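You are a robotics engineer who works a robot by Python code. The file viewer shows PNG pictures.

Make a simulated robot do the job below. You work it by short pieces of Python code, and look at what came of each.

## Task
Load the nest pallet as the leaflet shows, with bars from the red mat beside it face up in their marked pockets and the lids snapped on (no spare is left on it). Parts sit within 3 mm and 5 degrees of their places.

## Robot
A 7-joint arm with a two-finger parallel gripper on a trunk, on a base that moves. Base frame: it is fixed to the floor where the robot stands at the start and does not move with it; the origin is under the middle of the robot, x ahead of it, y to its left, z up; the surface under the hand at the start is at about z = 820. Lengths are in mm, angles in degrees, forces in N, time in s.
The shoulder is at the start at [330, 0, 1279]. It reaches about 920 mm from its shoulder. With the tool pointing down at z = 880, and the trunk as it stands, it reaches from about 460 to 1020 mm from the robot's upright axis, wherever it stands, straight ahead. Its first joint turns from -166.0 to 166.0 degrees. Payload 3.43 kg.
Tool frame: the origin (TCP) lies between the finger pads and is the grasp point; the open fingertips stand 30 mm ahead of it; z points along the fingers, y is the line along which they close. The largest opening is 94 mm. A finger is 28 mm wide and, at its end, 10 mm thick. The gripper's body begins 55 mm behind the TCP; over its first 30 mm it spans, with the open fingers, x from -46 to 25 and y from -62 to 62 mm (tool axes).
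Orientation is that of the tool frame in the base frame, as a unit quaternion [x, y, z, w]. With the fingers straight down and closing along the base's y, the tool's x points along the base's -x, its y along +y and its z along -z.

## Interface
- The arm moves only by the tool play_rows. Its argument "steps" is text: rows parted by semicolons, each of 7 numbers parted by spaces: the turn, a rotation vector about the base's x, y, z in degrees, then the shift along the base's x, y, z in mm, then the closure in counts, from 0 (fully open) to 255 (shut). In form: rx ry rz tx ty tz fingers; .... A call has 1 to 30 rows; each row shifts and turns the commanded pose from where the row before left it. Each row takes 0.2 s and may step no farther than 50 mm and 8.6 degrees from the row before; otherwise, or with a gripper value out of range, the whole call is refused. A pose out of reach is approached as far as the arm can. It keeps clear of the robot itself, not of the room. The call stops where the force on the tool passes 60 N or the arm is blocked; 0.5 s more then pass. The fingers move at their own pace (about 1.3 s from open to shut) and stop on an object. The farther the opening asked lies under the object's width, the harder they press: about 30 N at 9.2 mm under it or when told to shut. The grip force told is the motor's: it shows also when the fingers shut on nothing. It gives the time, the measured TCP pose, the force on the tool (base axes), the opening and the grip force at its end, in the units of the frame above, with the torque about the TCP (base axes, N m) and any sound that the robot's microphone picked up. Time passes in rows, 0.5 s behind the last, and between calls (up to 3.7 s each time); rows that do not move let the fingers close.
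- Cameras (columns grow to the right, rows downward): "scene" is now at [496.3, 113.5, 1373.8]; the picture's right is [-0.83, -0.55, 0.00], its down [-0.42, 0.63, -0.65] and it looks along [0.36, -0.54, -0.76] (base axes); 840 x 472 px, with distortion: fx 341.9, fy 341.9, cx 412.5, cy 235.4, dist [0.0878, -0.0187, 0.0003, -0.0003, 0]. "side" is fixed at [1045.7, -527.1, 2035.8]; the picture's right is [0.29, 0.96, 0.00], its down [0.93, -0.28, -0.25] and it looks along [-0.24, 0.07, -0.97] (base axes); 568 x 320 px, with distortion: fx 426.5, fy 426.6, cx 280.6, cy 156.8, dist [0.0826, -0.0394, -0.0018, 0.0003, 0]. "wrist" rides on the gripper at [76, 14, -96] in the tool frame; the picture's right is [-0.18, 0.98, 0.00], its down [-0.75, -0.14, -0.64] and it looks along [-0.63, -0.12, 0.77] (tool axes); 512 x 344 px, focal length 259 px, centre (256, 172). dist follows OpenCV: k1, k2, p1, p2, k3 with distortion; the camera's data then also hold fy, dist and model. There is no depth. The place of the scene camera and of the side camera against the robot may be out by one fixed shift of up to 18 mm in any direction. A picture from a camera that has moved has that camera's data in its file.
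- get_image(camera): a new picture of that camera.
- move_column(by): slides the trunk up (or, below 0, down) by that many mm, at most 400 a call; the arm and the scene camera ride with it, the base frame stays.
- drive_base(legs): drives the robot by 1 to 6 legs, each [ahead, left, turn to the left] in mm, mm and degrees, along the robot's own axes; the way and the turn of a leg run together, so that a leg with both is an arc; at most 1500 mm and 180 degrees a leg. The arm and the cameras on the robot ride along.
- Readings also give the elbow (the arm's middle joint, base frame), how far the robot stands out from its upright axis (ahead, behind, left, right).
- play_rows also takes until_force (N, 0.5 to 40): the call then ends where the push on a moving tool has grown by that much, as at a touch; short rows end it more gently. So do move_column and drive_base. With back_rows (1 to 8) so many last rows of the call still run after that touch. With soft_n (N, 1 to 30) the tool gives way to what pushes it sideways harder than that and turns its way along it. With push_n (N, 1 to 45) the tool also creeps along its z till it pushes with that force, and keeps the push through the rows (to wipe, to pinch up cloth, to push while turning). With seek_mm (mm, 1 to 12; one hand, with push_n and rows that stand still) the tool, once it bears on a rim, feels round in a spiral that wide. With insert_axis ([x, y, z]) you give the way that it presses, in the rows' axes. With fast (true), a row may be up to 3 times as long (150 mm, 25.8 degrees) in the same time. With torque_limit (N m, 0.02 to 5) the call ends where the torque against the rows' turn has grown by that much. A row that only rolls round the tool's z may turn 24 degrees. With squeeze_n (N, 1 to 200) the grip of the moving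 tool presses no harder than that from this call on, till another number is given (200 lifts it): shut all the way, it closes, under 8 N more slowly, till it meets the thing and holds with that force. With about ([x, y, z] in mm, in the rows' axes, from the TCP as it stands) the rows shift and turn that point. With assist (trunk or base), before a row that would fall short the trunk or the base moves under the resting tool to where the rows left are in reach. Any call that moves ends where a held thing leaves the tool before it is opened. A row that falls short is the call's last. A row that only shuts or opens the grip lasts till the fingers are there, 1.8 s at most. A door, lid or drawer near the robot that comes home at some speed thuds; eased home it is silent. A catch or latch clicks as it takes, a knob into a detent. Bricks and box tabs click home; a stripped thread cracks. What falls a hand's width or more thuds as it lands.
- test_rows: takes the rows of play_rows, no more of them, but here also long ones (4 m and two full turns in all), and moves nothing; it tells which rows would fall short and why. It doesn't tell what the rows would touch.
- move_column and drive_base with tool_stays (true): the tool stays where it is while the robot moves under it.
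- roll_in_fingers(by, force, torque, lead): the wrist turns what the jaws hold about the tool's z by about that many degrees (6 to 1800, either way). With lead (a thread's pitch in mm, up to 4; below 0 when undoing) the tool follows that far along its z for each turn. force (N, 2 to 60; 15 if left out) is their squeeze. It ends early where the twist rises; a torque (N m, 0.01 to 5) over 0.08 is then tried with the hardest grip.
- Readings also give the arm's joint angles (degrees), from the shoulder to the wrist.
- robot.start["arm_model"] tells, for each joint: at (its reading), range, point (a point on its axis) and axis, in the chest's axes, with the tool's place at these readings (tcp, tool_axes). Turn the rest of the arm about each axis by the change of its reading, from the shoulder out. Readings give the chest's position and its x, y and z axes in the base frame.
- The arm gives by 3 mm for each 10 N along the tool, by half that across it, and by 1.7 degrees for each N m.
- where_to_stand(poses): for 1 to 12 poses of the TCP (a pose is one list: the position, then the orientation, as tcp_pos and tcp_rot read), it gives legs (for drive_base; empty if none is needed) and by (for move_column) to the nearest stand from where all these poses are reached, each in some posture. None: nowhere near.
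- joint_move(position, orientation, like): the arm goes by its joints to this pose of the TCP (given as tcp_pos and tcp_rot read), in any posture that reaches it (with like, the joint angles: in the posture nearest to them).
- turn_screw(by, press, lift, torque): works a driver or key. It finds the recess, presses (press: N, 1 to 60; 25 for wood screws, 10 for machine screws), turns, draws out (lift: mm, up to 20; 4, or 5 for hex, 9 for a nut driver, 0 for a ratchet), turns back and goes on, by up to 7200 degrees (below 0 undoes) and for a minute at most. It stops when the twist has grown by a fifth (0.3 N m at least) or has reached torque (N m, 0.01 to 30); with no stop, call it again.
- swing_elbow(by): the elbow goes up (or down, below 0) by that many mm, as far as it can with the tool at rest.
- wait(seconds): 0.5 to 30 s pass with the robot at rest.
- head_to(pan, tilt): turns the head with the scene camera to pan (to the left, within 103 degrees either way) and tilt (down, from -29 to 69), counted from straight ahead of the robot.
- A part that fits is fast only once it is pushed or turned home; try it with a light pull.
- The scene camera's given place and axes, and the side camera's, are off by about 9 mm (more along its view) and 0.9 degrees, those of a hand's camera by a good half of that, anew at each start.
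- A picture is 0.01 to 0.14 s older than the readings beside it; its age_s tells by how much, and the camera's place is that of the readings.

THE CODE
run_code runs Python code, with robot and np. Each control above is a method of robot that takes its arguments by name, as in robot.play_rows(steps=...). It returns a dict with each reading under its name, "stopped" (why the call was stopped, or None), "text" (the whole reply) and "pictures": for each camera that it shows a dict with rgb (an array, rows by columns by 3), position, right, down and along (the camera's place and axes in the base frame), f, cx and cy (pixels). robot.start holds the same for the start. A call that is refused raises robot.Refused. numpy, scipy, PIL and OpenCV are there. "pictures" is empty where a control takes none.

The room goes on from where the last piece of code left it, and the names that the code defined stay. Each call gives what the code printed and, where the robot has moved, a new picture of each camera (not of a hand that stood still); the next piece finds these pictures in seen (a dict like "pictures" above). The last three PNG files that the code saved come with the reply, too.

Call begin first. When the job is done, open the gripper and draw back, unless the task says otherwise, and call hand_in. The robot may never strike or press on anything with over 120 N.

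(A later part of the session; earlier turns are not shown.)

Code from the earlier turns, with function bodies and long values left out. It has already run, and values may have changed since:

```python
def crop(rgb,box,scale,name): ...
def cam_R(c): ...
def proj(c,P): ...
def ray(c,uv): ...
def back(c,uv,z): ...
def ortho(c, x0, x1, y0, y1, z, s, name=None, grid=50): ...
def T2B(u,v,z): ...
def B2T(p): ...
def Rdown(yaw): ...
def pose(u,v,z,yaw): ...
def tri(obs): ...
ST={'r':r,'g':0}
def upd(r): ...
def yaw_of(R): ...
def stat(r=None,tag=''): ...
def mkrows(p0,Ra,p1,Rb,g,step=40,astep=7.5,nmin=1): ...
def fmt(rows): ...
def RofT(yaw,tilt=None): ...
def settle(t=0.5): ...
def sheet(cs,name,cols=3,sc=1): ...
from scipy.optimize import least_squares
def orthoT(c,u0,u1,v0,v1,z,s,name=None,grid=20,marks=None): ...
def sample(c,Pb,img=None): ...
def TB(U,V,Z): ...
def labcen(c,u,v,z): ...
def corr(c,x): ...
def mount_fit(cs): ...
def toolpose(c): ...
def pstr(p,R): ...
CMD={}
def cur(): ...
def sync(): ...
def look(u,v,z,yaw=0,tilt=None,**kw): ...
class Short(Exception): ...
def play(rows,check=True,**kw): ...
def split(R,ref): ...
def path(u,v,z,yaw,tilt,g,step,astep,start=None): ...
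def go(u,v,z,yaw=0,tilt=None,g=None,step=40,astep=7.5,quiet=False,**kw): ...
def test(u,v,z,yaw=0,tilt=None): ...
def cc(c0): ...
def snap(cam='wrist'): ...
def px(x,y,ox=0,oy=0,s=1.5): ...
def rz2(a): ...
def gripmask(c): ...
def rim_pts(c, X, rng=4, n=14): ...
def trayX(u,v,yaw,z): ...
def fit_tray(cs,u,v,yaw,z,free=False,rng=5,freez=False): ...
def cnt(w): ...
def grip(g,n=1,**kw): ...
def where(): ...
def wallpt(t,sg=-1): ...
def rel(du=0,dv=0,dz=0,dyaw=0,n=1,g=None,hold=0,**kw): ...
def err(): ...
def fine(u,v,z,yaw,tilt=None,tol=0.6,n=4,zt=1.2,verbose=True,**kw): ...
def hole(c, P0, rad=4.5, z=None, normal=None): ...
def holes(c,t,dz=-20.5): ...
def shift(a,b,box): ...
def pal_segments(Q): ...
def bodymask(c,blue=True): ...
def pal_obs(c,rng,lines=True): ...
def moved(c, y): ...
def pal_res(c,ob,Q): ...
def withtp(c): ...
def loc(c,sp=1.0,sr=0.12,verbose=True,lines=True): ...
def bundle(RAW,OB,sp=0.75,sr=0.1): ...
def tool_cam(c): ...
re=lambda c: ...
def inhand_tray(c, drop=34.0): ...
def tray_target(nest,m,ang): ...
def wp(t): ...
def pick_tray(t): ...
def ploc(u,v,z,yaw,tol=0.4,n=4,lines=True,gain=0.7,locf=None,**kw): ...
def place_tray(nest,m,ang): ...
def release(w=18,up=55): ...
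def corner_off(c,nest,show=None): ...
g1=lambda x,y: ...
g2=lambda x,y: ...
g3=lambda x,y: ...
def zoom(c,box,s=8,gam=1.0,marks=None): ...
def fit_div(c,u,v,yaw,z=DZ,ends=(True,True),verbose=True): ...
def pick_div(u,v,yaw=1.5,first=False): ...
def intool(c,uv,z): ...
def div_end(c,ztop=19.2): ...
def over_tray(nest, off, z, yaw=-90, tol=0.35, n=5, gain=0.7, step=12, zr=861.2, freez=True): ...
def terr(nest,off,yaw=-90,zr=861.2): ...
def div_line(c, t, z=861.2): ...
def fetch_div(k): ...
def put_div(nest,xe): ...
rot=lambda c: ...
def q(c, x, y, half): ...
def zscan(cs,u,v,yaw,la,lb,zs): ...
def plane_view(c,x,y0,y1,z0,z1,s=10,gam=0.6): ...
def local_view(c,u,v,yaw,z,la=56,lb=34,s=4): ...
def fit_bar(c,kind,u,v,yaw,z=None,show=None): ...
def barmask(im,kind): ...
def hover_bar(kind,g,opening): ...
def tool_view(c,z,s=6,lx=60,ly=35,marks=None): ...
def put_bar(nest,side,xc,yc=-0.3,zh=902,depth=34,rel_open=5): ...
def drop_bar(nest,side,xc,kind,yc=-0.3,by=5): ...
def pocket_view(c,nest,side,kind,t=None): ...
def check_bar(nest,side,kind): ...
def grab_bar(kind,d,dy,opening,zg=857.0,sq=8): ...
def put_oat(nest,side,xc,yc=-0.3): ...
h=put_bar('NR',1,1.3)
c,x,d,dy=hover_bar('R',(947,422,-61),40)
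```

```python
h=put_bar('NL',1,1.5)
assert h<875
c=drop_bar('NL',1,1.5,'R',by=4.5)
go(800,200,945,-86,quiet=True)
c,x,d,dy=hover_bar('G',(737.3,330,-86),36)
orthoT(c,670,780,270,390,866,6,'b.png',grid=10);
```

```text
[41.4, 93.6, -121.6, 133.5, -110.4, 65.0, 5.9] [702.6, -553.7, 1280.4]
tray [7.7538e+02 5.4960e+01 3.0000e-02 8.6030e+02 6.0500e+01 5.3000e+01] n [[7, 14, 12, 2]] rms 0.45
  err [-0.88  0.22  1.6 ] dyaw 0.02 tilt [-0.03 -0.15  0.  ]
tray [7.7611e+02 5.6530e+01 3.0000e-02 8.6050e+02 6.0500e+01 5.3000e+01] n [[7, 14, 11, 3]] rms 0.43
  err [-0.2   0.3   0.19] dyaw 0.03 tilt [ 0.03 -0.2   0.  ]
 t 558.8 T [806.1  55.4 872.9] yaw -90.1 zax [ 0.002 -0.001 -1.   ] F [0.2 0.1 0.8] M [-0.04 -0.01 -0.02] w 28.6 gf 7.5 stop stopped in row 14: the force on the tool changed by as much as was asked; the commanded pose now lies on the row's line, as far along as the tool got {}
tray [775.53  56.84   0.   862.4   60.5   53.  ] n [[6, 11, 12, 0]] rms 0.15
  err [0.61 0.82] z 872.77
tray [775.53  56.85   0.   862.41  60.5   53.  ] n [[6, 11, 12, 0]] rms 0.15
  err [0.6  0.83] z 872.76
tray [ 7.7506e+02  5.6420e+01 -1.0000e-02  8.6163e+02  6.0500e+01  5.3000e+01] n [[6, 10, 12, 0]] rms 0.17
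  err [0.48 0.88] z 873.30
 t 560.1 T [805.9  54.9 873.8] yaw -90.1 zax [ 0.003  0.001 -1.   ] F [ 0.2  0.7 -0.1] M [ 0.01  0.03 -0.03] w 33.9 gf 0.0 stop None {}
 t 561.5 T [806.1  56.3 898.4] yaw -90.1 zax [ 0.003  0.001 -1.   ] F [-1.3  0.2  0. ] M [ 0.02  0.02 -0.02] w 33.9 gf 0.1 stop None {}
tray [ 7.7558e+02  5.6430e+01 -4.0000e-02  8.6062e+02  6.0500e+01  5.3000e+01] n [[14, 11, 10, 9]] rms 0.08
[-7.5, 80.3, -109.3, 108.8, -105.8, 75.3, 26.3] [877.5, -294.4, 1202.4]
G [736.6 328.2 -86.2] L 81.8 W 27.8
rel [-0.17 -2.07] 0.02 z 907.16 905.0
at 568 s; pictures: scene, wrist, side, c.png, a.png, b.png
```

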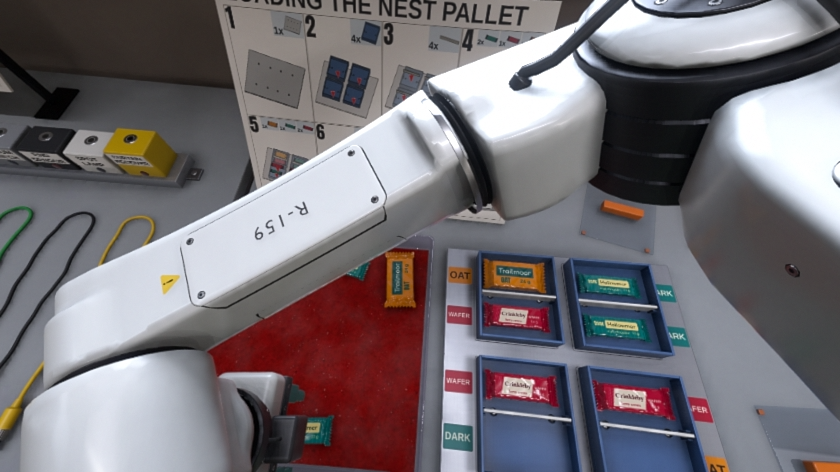

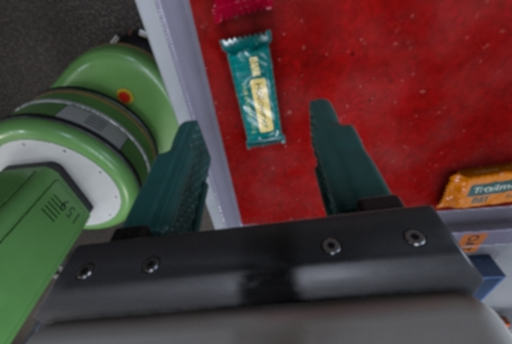

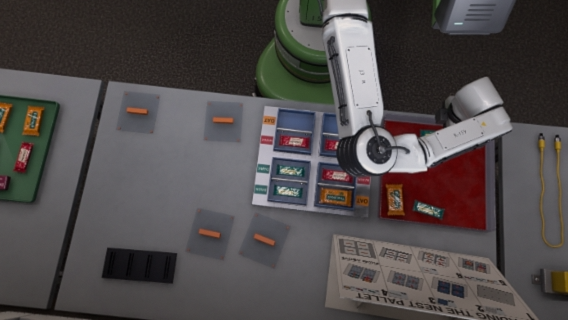

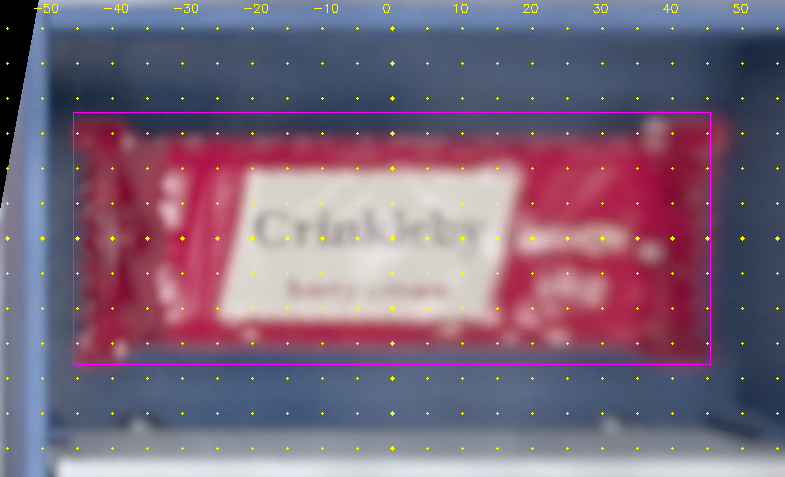

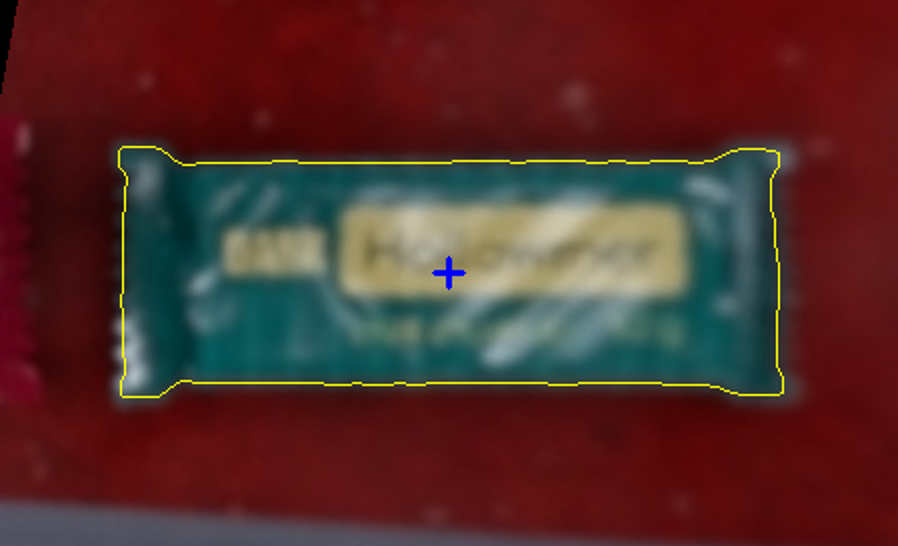

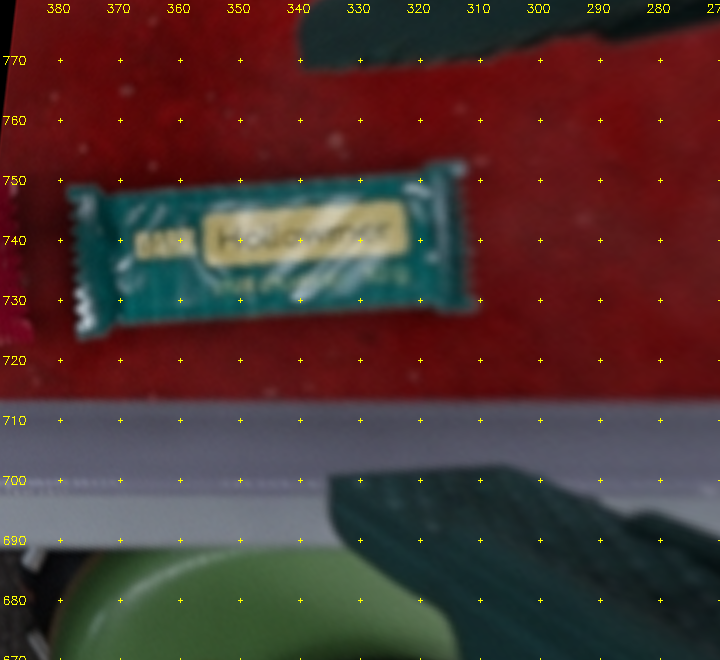

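```python
c3=grab_bar('G',d+np.array([0.8,0]),dy,34.5)
```

```text
t 569.6 T [738.6 329.8 904.4] yaw -86.0 zax [-0.002 -0.003 -1.   ] F [-1.2  0.5  0.5] M [0.01 0.02 0.01] w 34.8 gf 0.0 stop None {}
 t 571.5 T [737.4 330.2 871.4] yaw -86.0 zax [-0.002 -0.003 -1.   ] F [ 0.7 -0.3  0.3] M [0.03 0.   0.  ] w 34.8 gf 0.0 stop None {}
 t 574.2 T [739.2 327.7 855.5] yaw -86.0 zax [-0.002 -0.003 -1.   ] F [-1.   0.1  1.2] M [0.   0.02 0.  ] w 34.7 gf 0.1 stop stopped in row 11: the force on the tool changed by as much as was asked; the commanded pose now lies on the row's line, as far along as the tool got {}
 t 576.6 T [738.7 327.6 857. ] yaw -86.0 zax [-0.002 -0.003 -1.   ] F [-0.6 -0.5  0.7] M [-0.    0.01  0.02] w 26.3 gf 8.0 stop None {}
 t 579.1 T [739.2 328.1 921.6] yaw -86.0 zax [-0.002 -0.003 -1.   ] F [0.4 1.  0.3] M [-0.03  0.01  0.02] w 26.3 gf 7.8 stop None {}
at 579 s; pictures: scene, wrist, side, b.png
```

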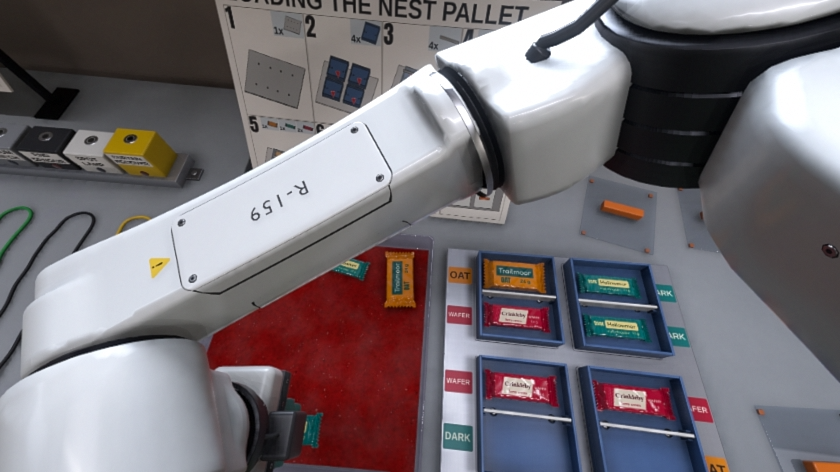

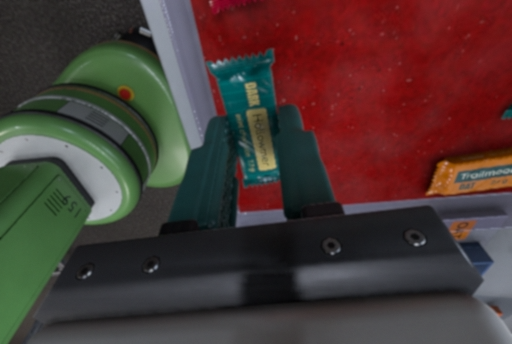

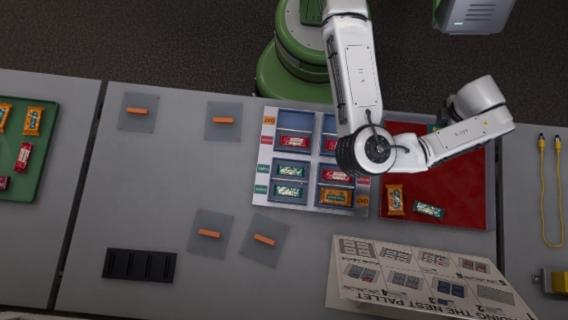

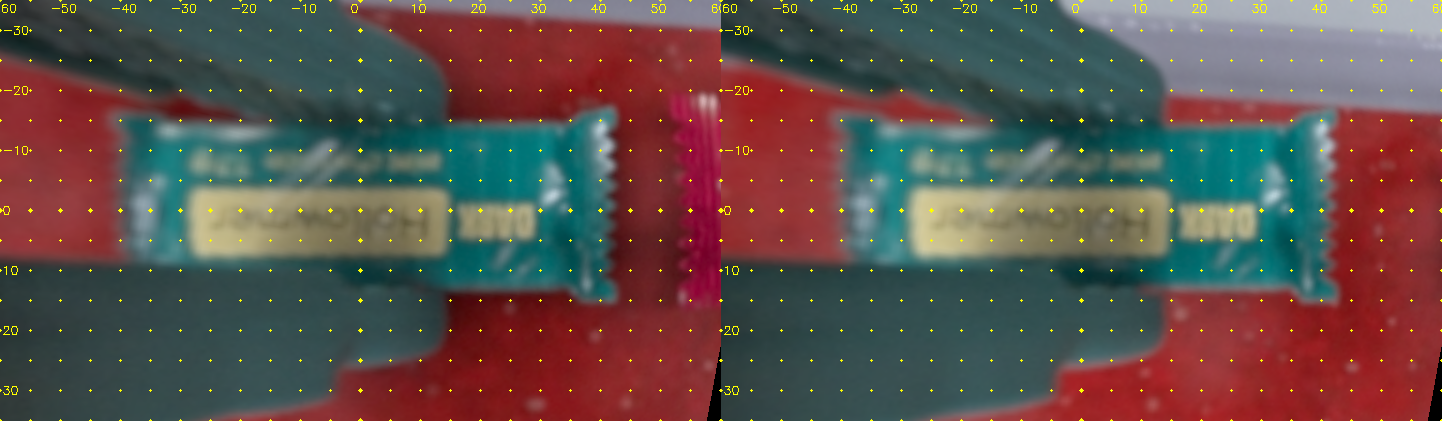

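```python
h=put_bar('NL',-1,1.2)
assert h<875
c=drop_bar('NL',-1,1.2,'G')
go(850,150,945,-40,quiet=True)
c,x,d,dy=hover_bar('O',(942.5,224.7,6),50)
orthoT(c,890,1010,160,270,866,6,'b.png',grid=10);
```

```text
[36.2, 94.4, -126.1, 143.1, -118.0, 65.4, 21.7] [729.8, -532.2, 1284.6]
tray [ 7.7621e+02  5.6220e+01 -9.0000e-02  8.6135e+02  6.0500e+01  5.3000e+01] n [[13, 6, 5, 6]] rms 0.07
  err [0.28 1.63 0.72] dyaw -0.31 tilt [ 0.07 -0.25  0.  ]
tray [7.7557e+02 5.6600e+01 1.0000e-02 8.6107e+02 6.0500e+01 5.3000e+01] n [[13, 5, 6, 5]] rms 0.04
  err [0.23 0.27 0.1 ] dyaw 0.21 tilt [ 0.19 -0.27  0.  ]
 t 587.7 T [745.4  57.  872.9] yaw -90.3 zax [-0.001  0.003 -1.   ] F [-0.1  0.1  0.6] M [-0.05 -0.03  0.02] w 26.3 gf 7.8 stop stopped in row 14: the force on the tool changed by as much as was asked; the commanded pose now lies on the row's line, as far along as the tool got {}
tray [ 7.7609e+02  5.6810e+01 -1.5000e-01  8.6072e+02  6.0500e+01  5.3000e+01] n [[13, 7, 7, 0]] rms 0.18
  err [ 0.1  -0.01] z 872.91
tray [ 7.7616e+02  5.6820e+01 -7.0000e-02  8.6063e+02  6.0500e+01  5.3000e+01] n [[13, 8, 7, 0]] rms 0.24
  err [0.18 0.01] z 873.00
 t 588.4 T [745.7  57.8 872.3] yaw -90.3 zax [-0.001  0.003 -1.   ] F [ 0.3  0.4 -0.3] M [ 0.01 -0.03  0.  ] w 31.3 gf 0.0 stop None {}
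 t 589.9 T [747.3  56.3 897.2] yaw -90.3 zax [-0.001  0.003 -1.   ] F [-0.1  0.4 -0.5] M [0.01 0.02 0.  ] w 31.3 gf 0.1 stop None {}
tray [ 7.7602e+02  5.5820e+01 -1.8000e-01  8.5963e+02  6.0500e+01  5.3000e+01] n [[13, 14, 4, 6]] rms 0.13
[11.7, 94.2, -122.3, 96.3, -89.0, 57.6, -102.7] [842.7, -414.9, 1285.1]
O [942.7 225.4   6.1] L 90.5 W 43.0
rel [2.4  0.17] 0.15 z 905.93 905.0
at 598 s; pictures: scene, wrist, side, c.png, a.png, b.png
```

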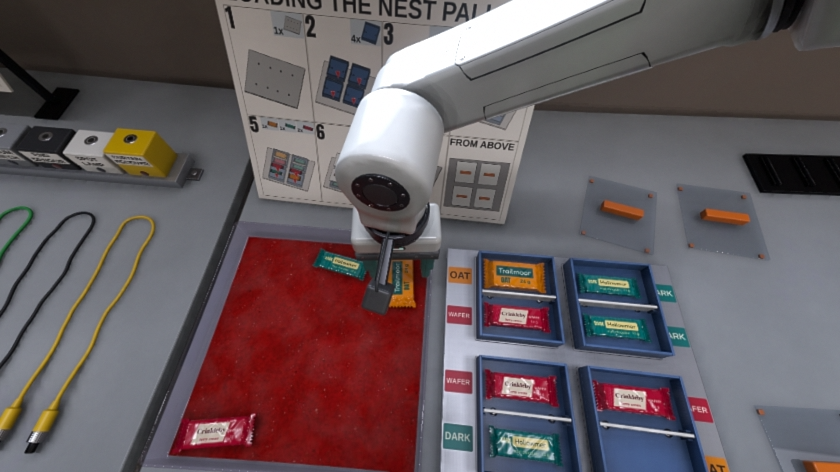

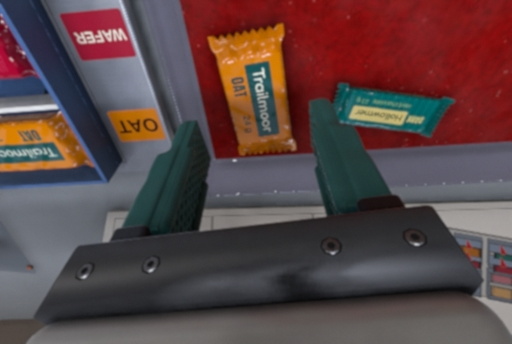

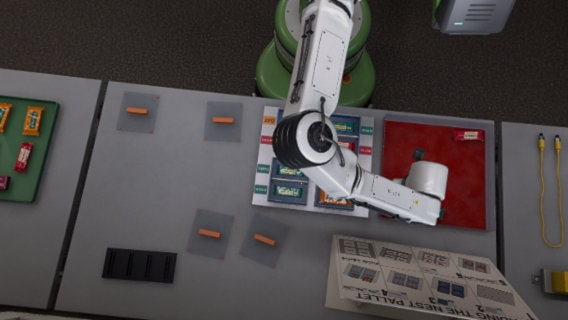

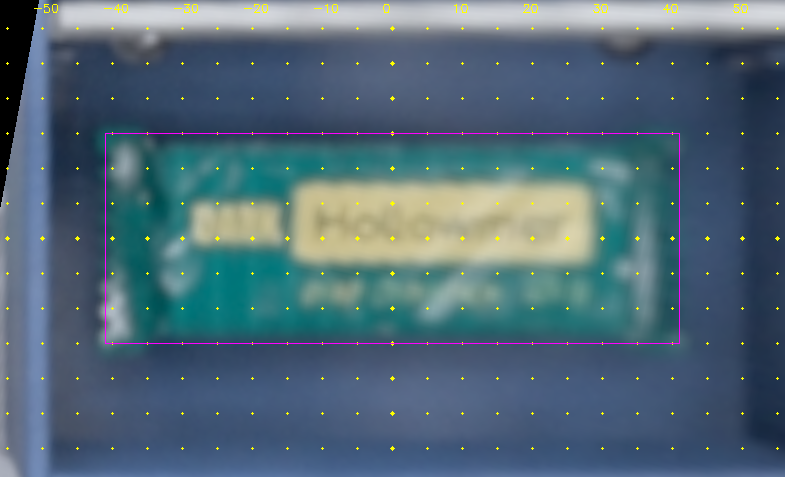

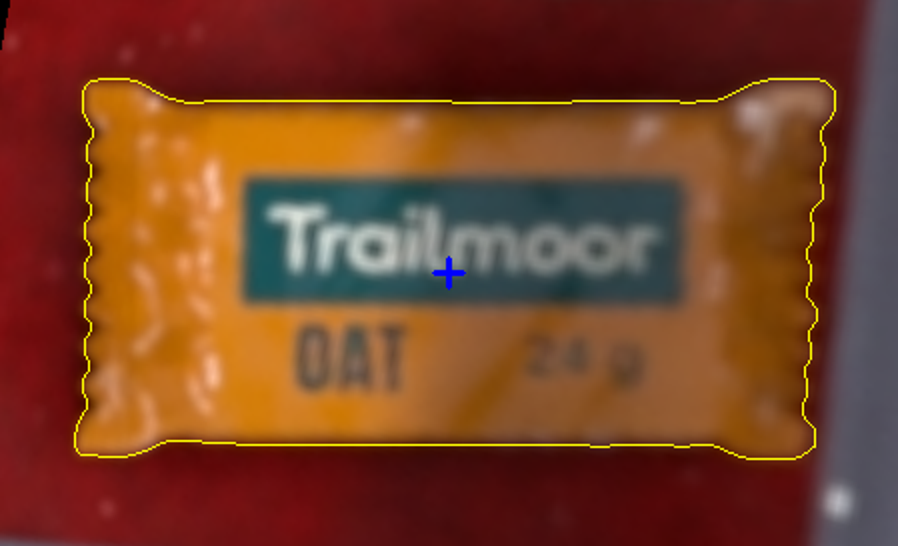

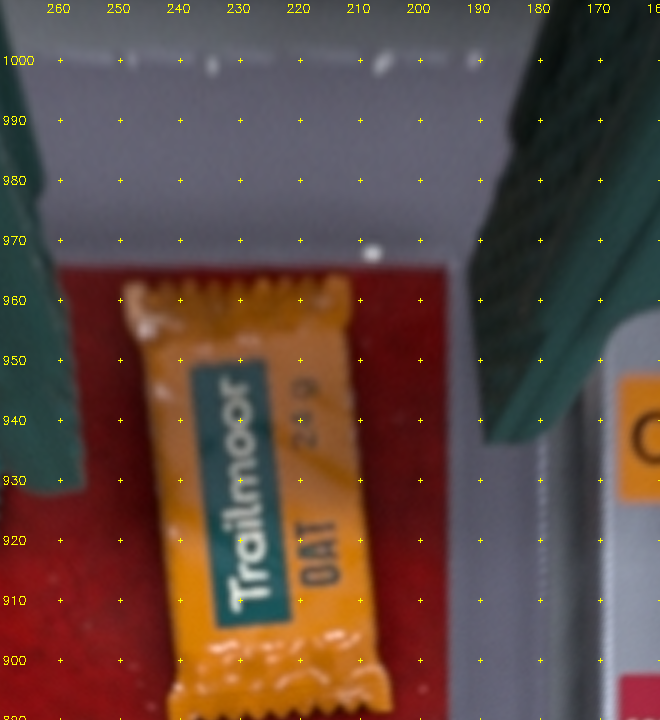

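```python
grip(cnt(49),squeeze_n=200); rel(d[0],d[1]+0.5,0,dy); stat()
zs_=[toolpose(c)[0][2],toolpose(snap())[0][2],ST['r']['tcp_pos'][2],CMD['p'][2]]; print(zs_)
r=rel(dz=863.5-np.mean(zs_),n=8,until_force=3); stat(); assert not r['stopped']
grip(255,squeeze_n=9); settle(); stat(); c2=snap()
rel(dz=10,n=3); rel(dz=55,n=4); settle(); stat(); c3=snap()
sheet([tool_view(c2,30.75),tool_view(c3,30.75)],'b.png',cols=2)
```

```text
t 599.2 T [942.6 224.6 905.1] yaw 6.4 zax [ 0.002 -0.001 -1.   ] F [-0.2 -0.2  0.2] M [ 0.   -0.01 -0.02] w 49.0 gf 0.1 stop None {}
[np.float64(905.9271780352586), np.float64(905.5573292508773), 905.1, np.float64(905.0009280338439)]
 t 601.3 T [944.  226.2 863.7] yaw 6.4 zax [ 0.002 -0.001 -1.   ] F [-0.9  0.7  0.6] M [-0.   -0.02  0.01] w 49.0 gf 0.1 stop None {}
 t 603.0 T [943.6 227.  863.2] yaw 6.4 zax [ 0.002 -0.001 -1.   ] F [-0.1  0.2 -0.2] M [-0.01 -0.    0.01] w 39.4 gf 5.7 stop None {}
 t 605.7 T [943.3 225.7 929.7] yaw 6.4 zax [ 0.002 -0.001 -1.   ] F [-0.6  0.3  0.3] M [-0.01 -0.01  0.05] w 39.4 gf 5.6 stop None {}
at 606 s; pictures: scene, wrist, side, b.png
```

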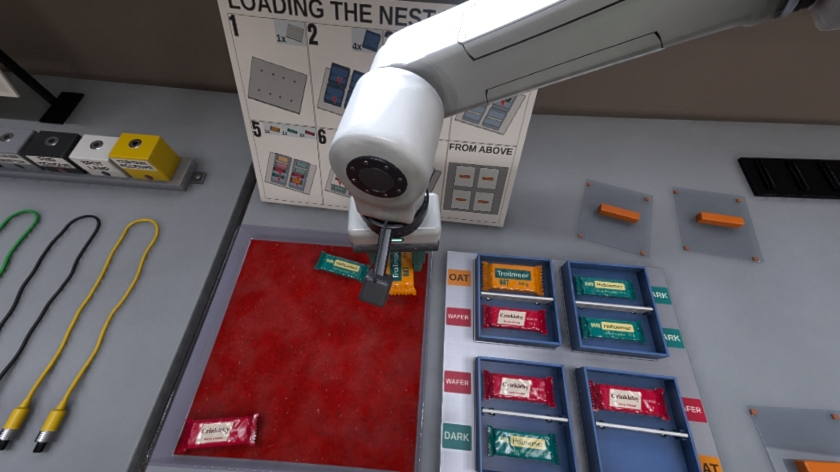

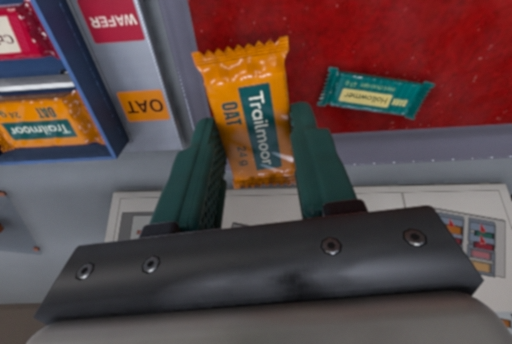

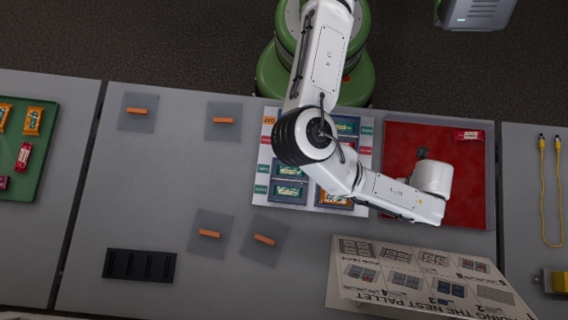

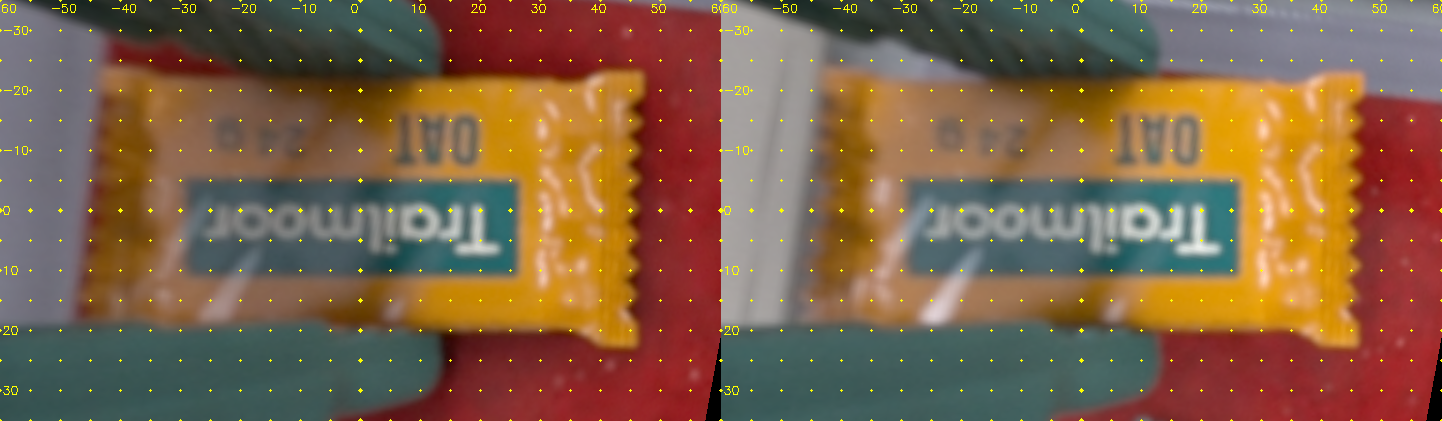

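```python
go(860,120,938,-50,quiet=True,step=25,astep=5)
h=put_oat('NR',-1,0.8); stat()
c,d,h=terr('NR',(0.8,30.25-0.3))
if np.linalg.norm(d)<1.2 and 892<h<894.5:
    r=grip(cnt(48),squeeze_n=200); settle()
    rel(dz=38,n=3); grip(cnt(75)); settle(); c=check_bar('NR',-1,'O')
```

```text
[67.8, 104.1, -130.7, 144.3, -116.9, 55.3, -10.3] [540.4, -595.9, 1345.2]
tray [ 7.7743e+02 -7.6280e+01 -2.2000e-01  8.6090e+02  6.0500e+01  5.3000e+01] n [[13, 5, 6, 6]] rms 0.33
  err [ 0.63  0.4  -0.44] dyaw -0.48 tilt [ 0.16 -0.17  0.  ]
tray [ 7.7766e+02 -7.6150e+01 -2.6000e-01  8.5982e+02  6.0500e+01  5.3000e+01] n [[13, 3, 6, 6]] rms 0.41
  err [ 0.32 -0.43 -0.86] dyaw 0.03 tilt [ 0.13 -0.14  0.  ]
tray [ 7.7763e+02 -7.6120e+01 -2.9000e-01  8.5987e+02  6.0500e+01  5.3000e+01] n [[13, 4, 6, 6]] rms 0.41
  err [ 0.28 -0.39] z 906.81
 t 615.6 T [746.  -75.5 893.8] yaw -90.2 zax [ 0.001  0.002 -1.   ] F [-0.5  0.2 -0.6] M [-0.01 -0.    0.02] w 39.4 gf 5.3 stop None {}
tray [ 7.7693e+02 -7.5990e+01 -1.3000e-01  8.6156e+02  6.0500e+01  5.3000e+01] n [[13, 5, 6, 9]] rms 0.32
  err [ 0.13 -0.71] z 893.33
tray [ 7.7698e+02 -7.7620e+01 -1.4000e-01  8.6162e+02  6.0500e+01  5.3000e+01] n [[13, 6, 6, 9]] rms 0.33
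  err [-0.08  0.15] z 893.06
 t 616.6 T [746.5 -77.  892.7] yaw -90.2 zax [ 0.003  0.001 -1.   ] F [0.8 0.4 0. ] M [-0.    0.03  0.  ] w 39.4 gf 5.2 stop None {}
tray [ 7.7699e+02 -7.7620e+01 -1.3000e-01  8.6162e+02  6.0500e+01  5.3000e+01] n [[13, 6, 6, 9]] rms 0.33
  err [-0.07  0.16] z 893.05
tray [ 7.7684e+02 -7.7630e+01 -2.1000e-01  8.6022e+02  6.0500e+01  5.3000e+01] n [[13, 13, 5, 6]] rms 0.28
at 620 s; pictures: scene, wrist, side, b.png, c.png
```

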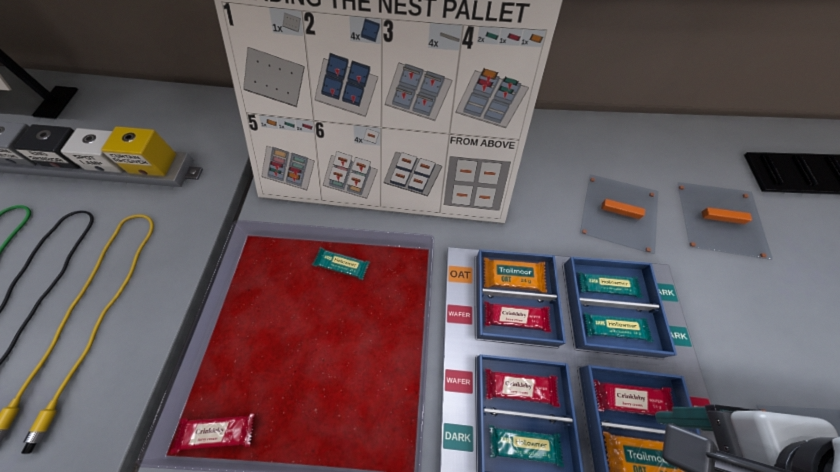

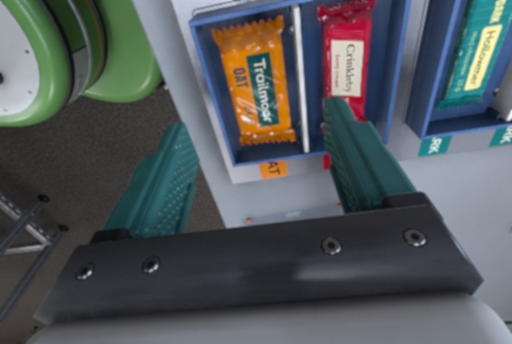

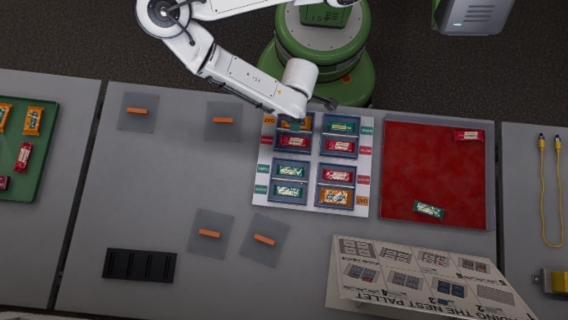

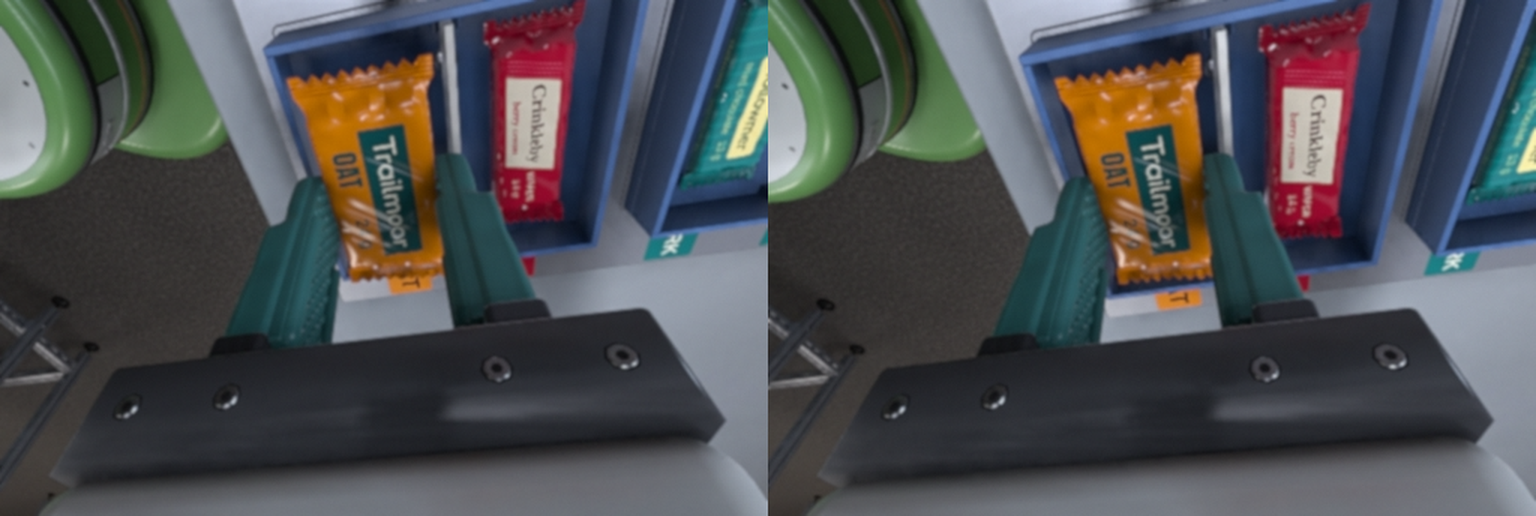

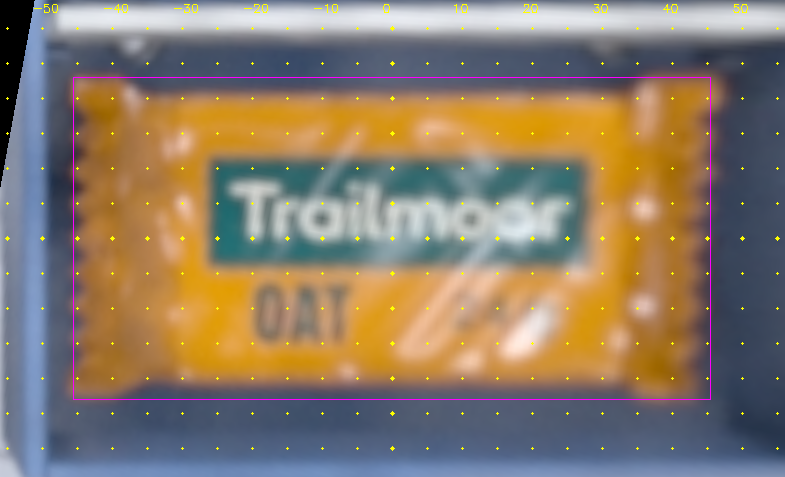

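```python
go(850,-60,1000,-80,g=0)
r=upd(robot.drive_base(legs=[[10,-200,0]])); settle(1); sync(); stat(); print(B2T(np.r_[r['robot x, y, heading'][:2],0]))
upd(robot.head_to(pan=-5,tilt=62))
N1=look(1095,-270,940,-93); N2=look(1060,-285,930,-3); N3=look(1093,-285,900,-93)
print(ST['r']['joint angles'],ST['r']['elbow'])
sheet([N1,N2,N3],'a.png',cols=2,sc=1.5)
```

```text
t 621.4 T [ 851.6  -60.1 1001.5] yaw -80.1 zax [-0.003 -0.001 -1.   ] F [-0.2  0.3 -0.4] M [ 0.02 -0.    0.  ] w 93.3 gf 0.0 stop None {}
 t 624.3 T [ 861.8 -259.5 1000.6] yaw -80.1 zax [-0.003 -0.001 -1.   ] F [-0.4  0.4  0.6] M [ 0.01  0.03 -0.03] w 93.3 gf 0.0 stop None {}
[ 247.47200312 -212.93204943    0.        ]
T [1092.49 -269.58  941.5 ] yaw -92.89 zax [ 1.6e-03  9.0e-04 -1.0e+00] | read [1093.2 -270.1  942.6]
T [1058.93 -285.33  931.06] yaw -3.18 zax [ 0.0033 -0.001  -1.    ] | read [1059.7 -285.   931. ]
T [1092.3  -284.8   901.93] yaw -93.23 zax [-0.0014 -0.0015 -1.    ] | read [1092.6 -284.8  902.1]
[46.8, 90.0, -118.5, 78.7, -83.9, 62.2, -56.1] [609.7, -756.5, 1255.9]
at 635 s; pictures: scene, wrist, side, a.png
```

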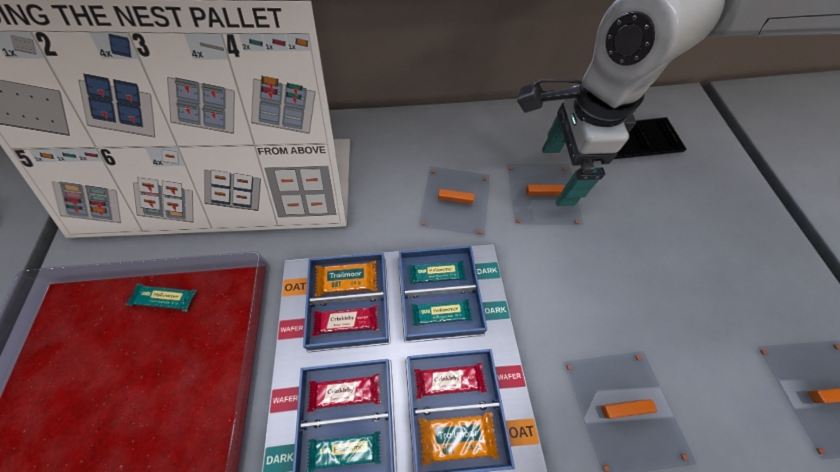

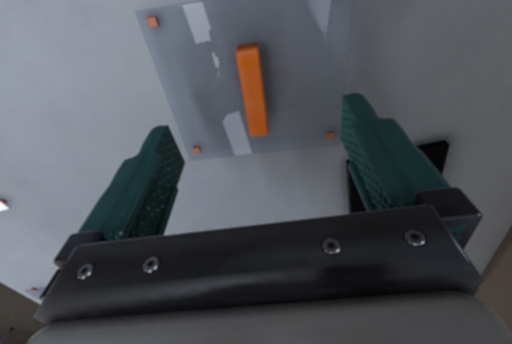

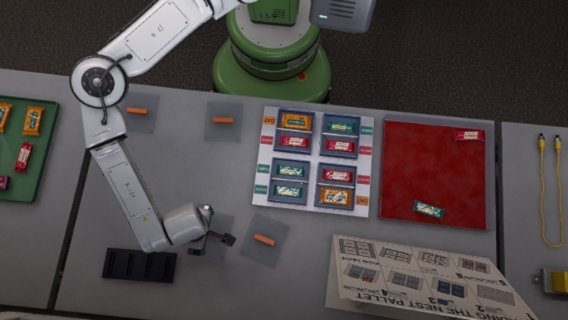

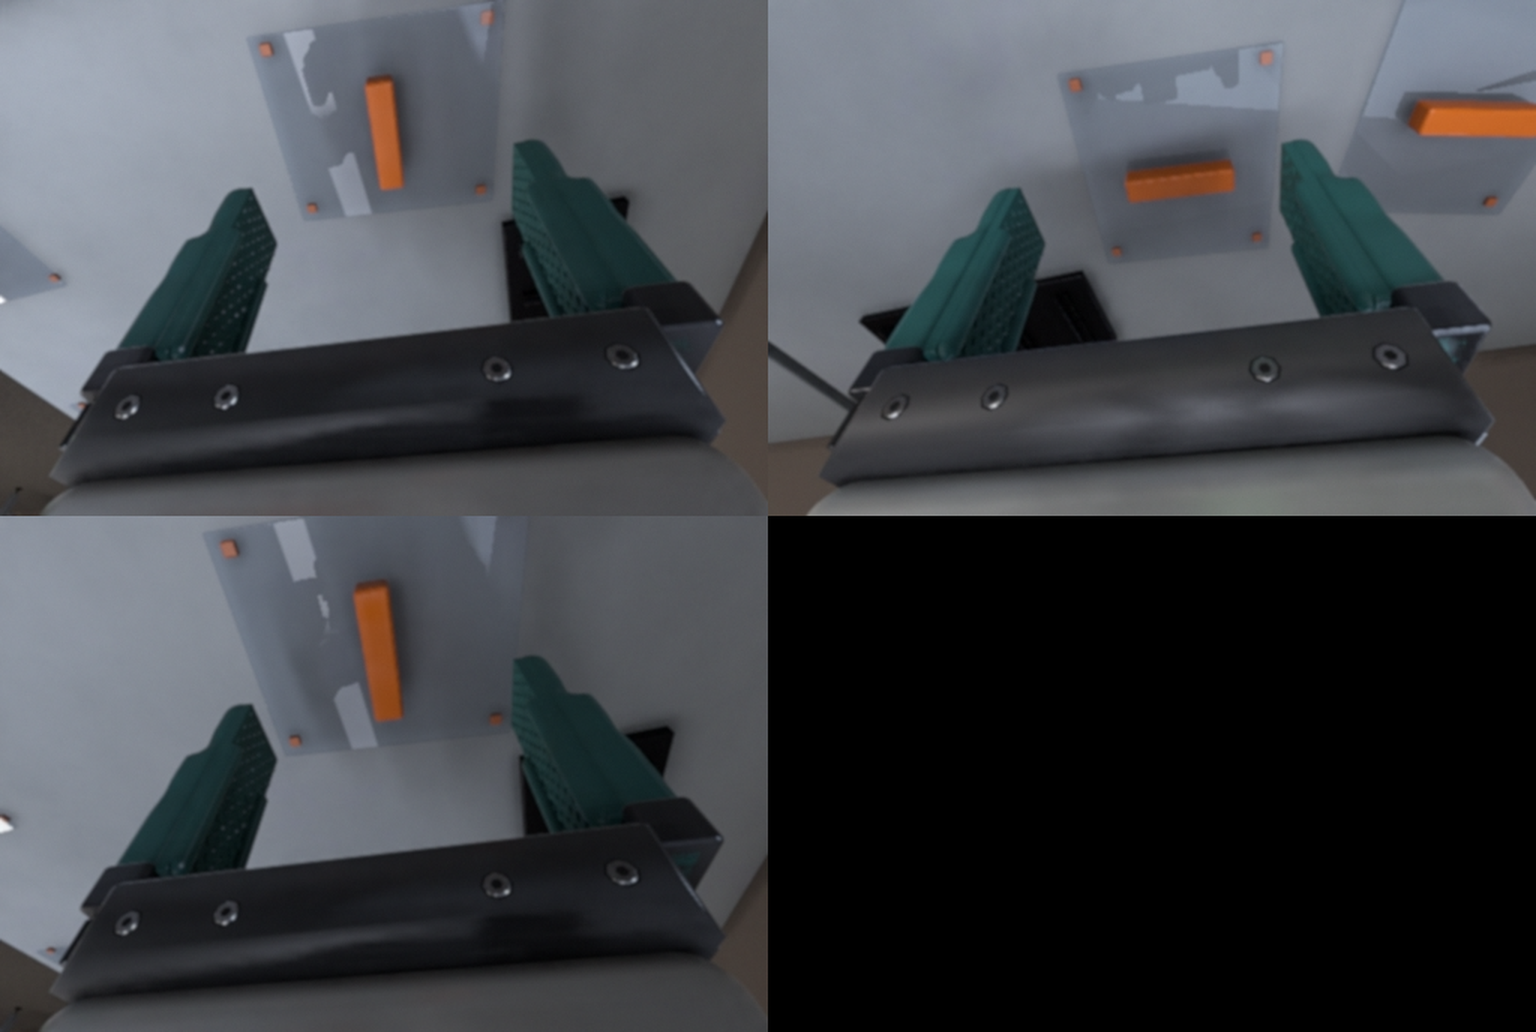

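```python
def blob(c,uv,r=8):
    im=np.asarray(c['rgb'],np.float32); f=im[...,0]-im[...,2]; x0,y0=int(round(uv[0])),int(round(uv[1]))
    ys,xs=np.mgrid[max(y0-r,0):y0+r+1,max(x0-r,0):min(x0+r+1,512)]; p=f[ys,xs]; lo=np.percentile(p,25); hi=p.max()
    if hi-lo<20: return None
    w=np.clip((p-lo)/(hi-lo)-0.3,0,0.4); return np.array([(w*xs).sum(),(w*ys).sum()])/w.sum()
n1=lambda x,y:(N1,px(x,y)); n2=lambda x,y:(N2,px(x,y,768)); n3=lambda x,y:(N3,px(x,y,0,516))
PG=[]
for obs in [[n1(266,49),n2(1266,59),n3(229,548)],[n1(312,208),n2(1075,85),n3(294,741)],[n1(481,189),n2(1117,251),n3(496,719)],[n1(488,18),n2(1256,237)]]:
    X,e=tri([(c,blob(c,uv)) for c,uv in obs]); PG.append(B2T(X)); print('peg',B2T(X).round(1),e)
PG=np.array(PG); print([np.linalg.norm(PG[i,:2]-PG[(i+1)%4,:2]).round(2) for i in range(4)],PG.mean(0))
for obs in [[n1(247,37),n2(1283,41),n3(204,533)],[n1(304,220),n2(1058,73),n3(285,756)],[n1(493,201),n2(1110,264)]]:
    X,e=tri(obs); print('corner',B2T(X).round(1),e)
sheet([zoom(N3,(215,30,295,150),7,0.7),zoom(N2,(228,70,308+0,190),7,0.7),zoom(N1,(215,30,295,150),7,0.7)],'a.png')
sheet([zoom(N3,(130,0,180,45),12,0.7),zoom(N2,(300,15,350,60),12,0.7)],'b.png',cols=2)
```

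```text
peg [1042.  -224.8  823.4] [array([0.7, 0.5]), array([ 0.4, -0.4]), array([-0.3, -0.1])]
peg [1032.  -319.1  823.7] [array([0.5, 0.5]), array([ 0.3, -0.4]), array([-0.3, -0.2])]
peg [1141.2 -330.8  823.5] [array([0.6, 0.6]), array([ 0.2, -0.2]), array([-0.5, -0.3])]
peg [1151.3 -236.5  823. ] [array([0.3, 0.4]), array([ 0.2, -0.2])]
[np.float64(94.82), np.float64(109.83), np.float64(94.87), np.float64(109.9)] [1091.60495567 -277.79285804  823.39527953]
corner [1036.2 -217.4  825.7] [array([0.6, 0.5]), array([ 0.1, -0.2]), array([-0.6, -0.5])]
corner [1024.5 -324.8  827.1] [array([0. , 0.5]), array([-0.2,  0.3]), array([-0.3, -0.8])]
corner [1147.  -336.9  828.8] [array([-0.1, -0.1]), array([-0.1,  0.1])]
at 635 s; pictures: a.png, b.png
```

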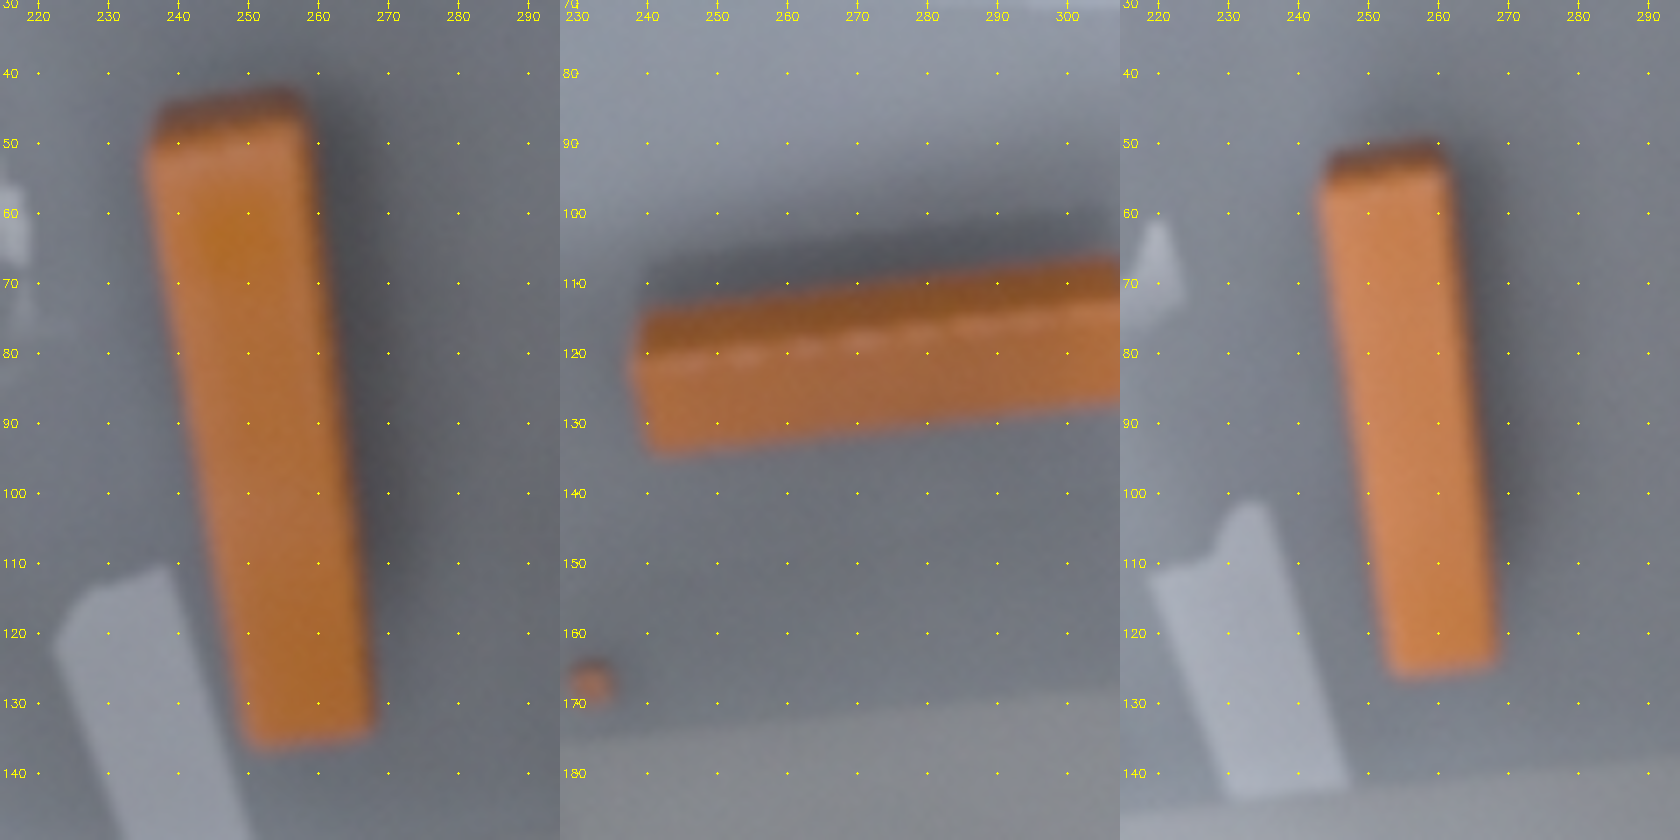

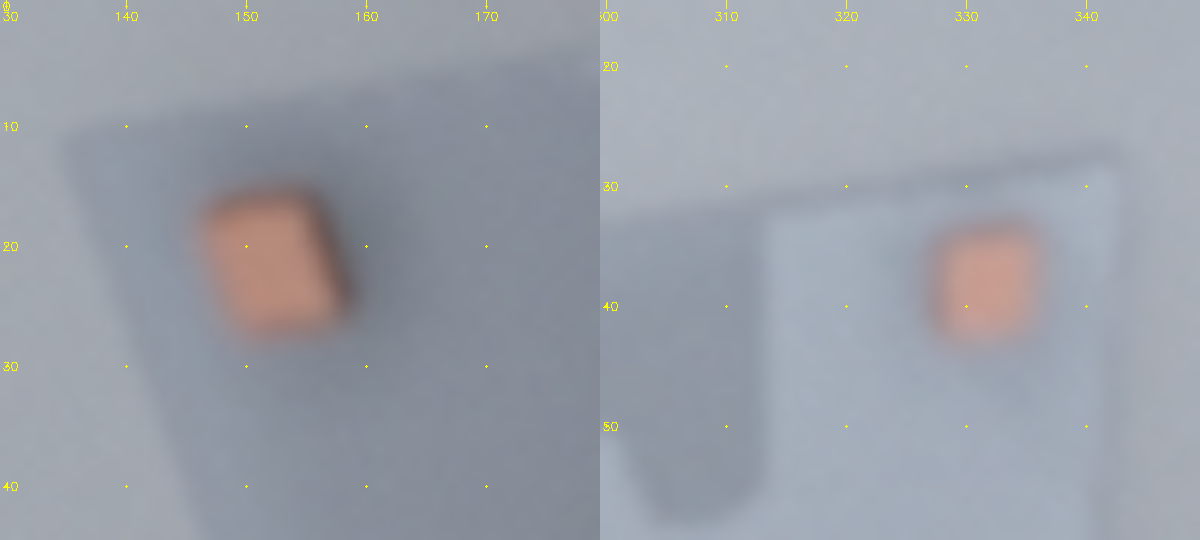

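```python
for obs in [[(N3,(250,136.7)),(N2,(237.5,121.5)),(N1,(253,126.7))],[(N3,(268.3,134.2)),(N2,(240.5,135)),(N1,(268.6,124.5))]]:
    X,e=tri(obs); print('handle top',B2T(X).round(1),e)
PEG=np.array([(a*55,b*47.5) for a in (1,-1) for b in (1,-1)])
def fit_lid(c,u,v,yaw,z=823.4,freez=True,verbose=True):
    x=np.array([u,v,yaw,z],float); obs=[]
    for it,r in enumerate((13,8)):
        X=trayX(*x); obs=[]
        for k,(a,b) in enumerate(PEG):
            uv=proj(c,X(a,b))
            if not(7<uv[0]<505 and 7<uv[1]<200): continue
            q_=blob(c,uv,r)
            if q_ is not None: obs.append((k,blob(c,q_,9)))
        f=lambda y:np.r_[np.concatenate([proj(c,trayX(*y)(*PEG[k]))-uv for k,uv in obs]),(y[3]-z)*(0.02 if freez and len(obs)>2 else 10)]
        s_=least_squares(f,x); x=s_.x
    if verbose: print('lid',x.round(2),'pegs',[k for k,_ in obs],'res',s_.fun[:-1].round(1))
    return x
for c in (N1,N2,N3): l2=fit_lid(c,1091.6,-277.8,-6.1)
```

```text
handle top [1081.7 -306.4  841.6] [array([-0.7,  0.1]), array([ 0.4, -0.5]), array([0.9, 0.4])]
handle top [1095.1 -307.7  841. ] [array([-0.4, -0. ]), array([ 0.3, -0.4]), array([0.6, 0.4])]
lid [1091.24 -277.47   -6.12  823.01] pegs [0, 1, 2, 3] res [-0.2 -0.   0.1  0.2  0.1 -0.1  0.1 -0. ]
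lid [1091.96 -278.12   -6.05  823.04] pegs [0, 1, 2, 3] res [ 0.1  0.1  0.  -0.  -0.1  0.   0.  -0.1]
lid [1091.9  -277.99   -6.11  823.66] pegs [1, 2, 3] res [-0.  0. -0. -0.  0. -0.]
at 635 s; pictures: none, as the robot has not moved
```

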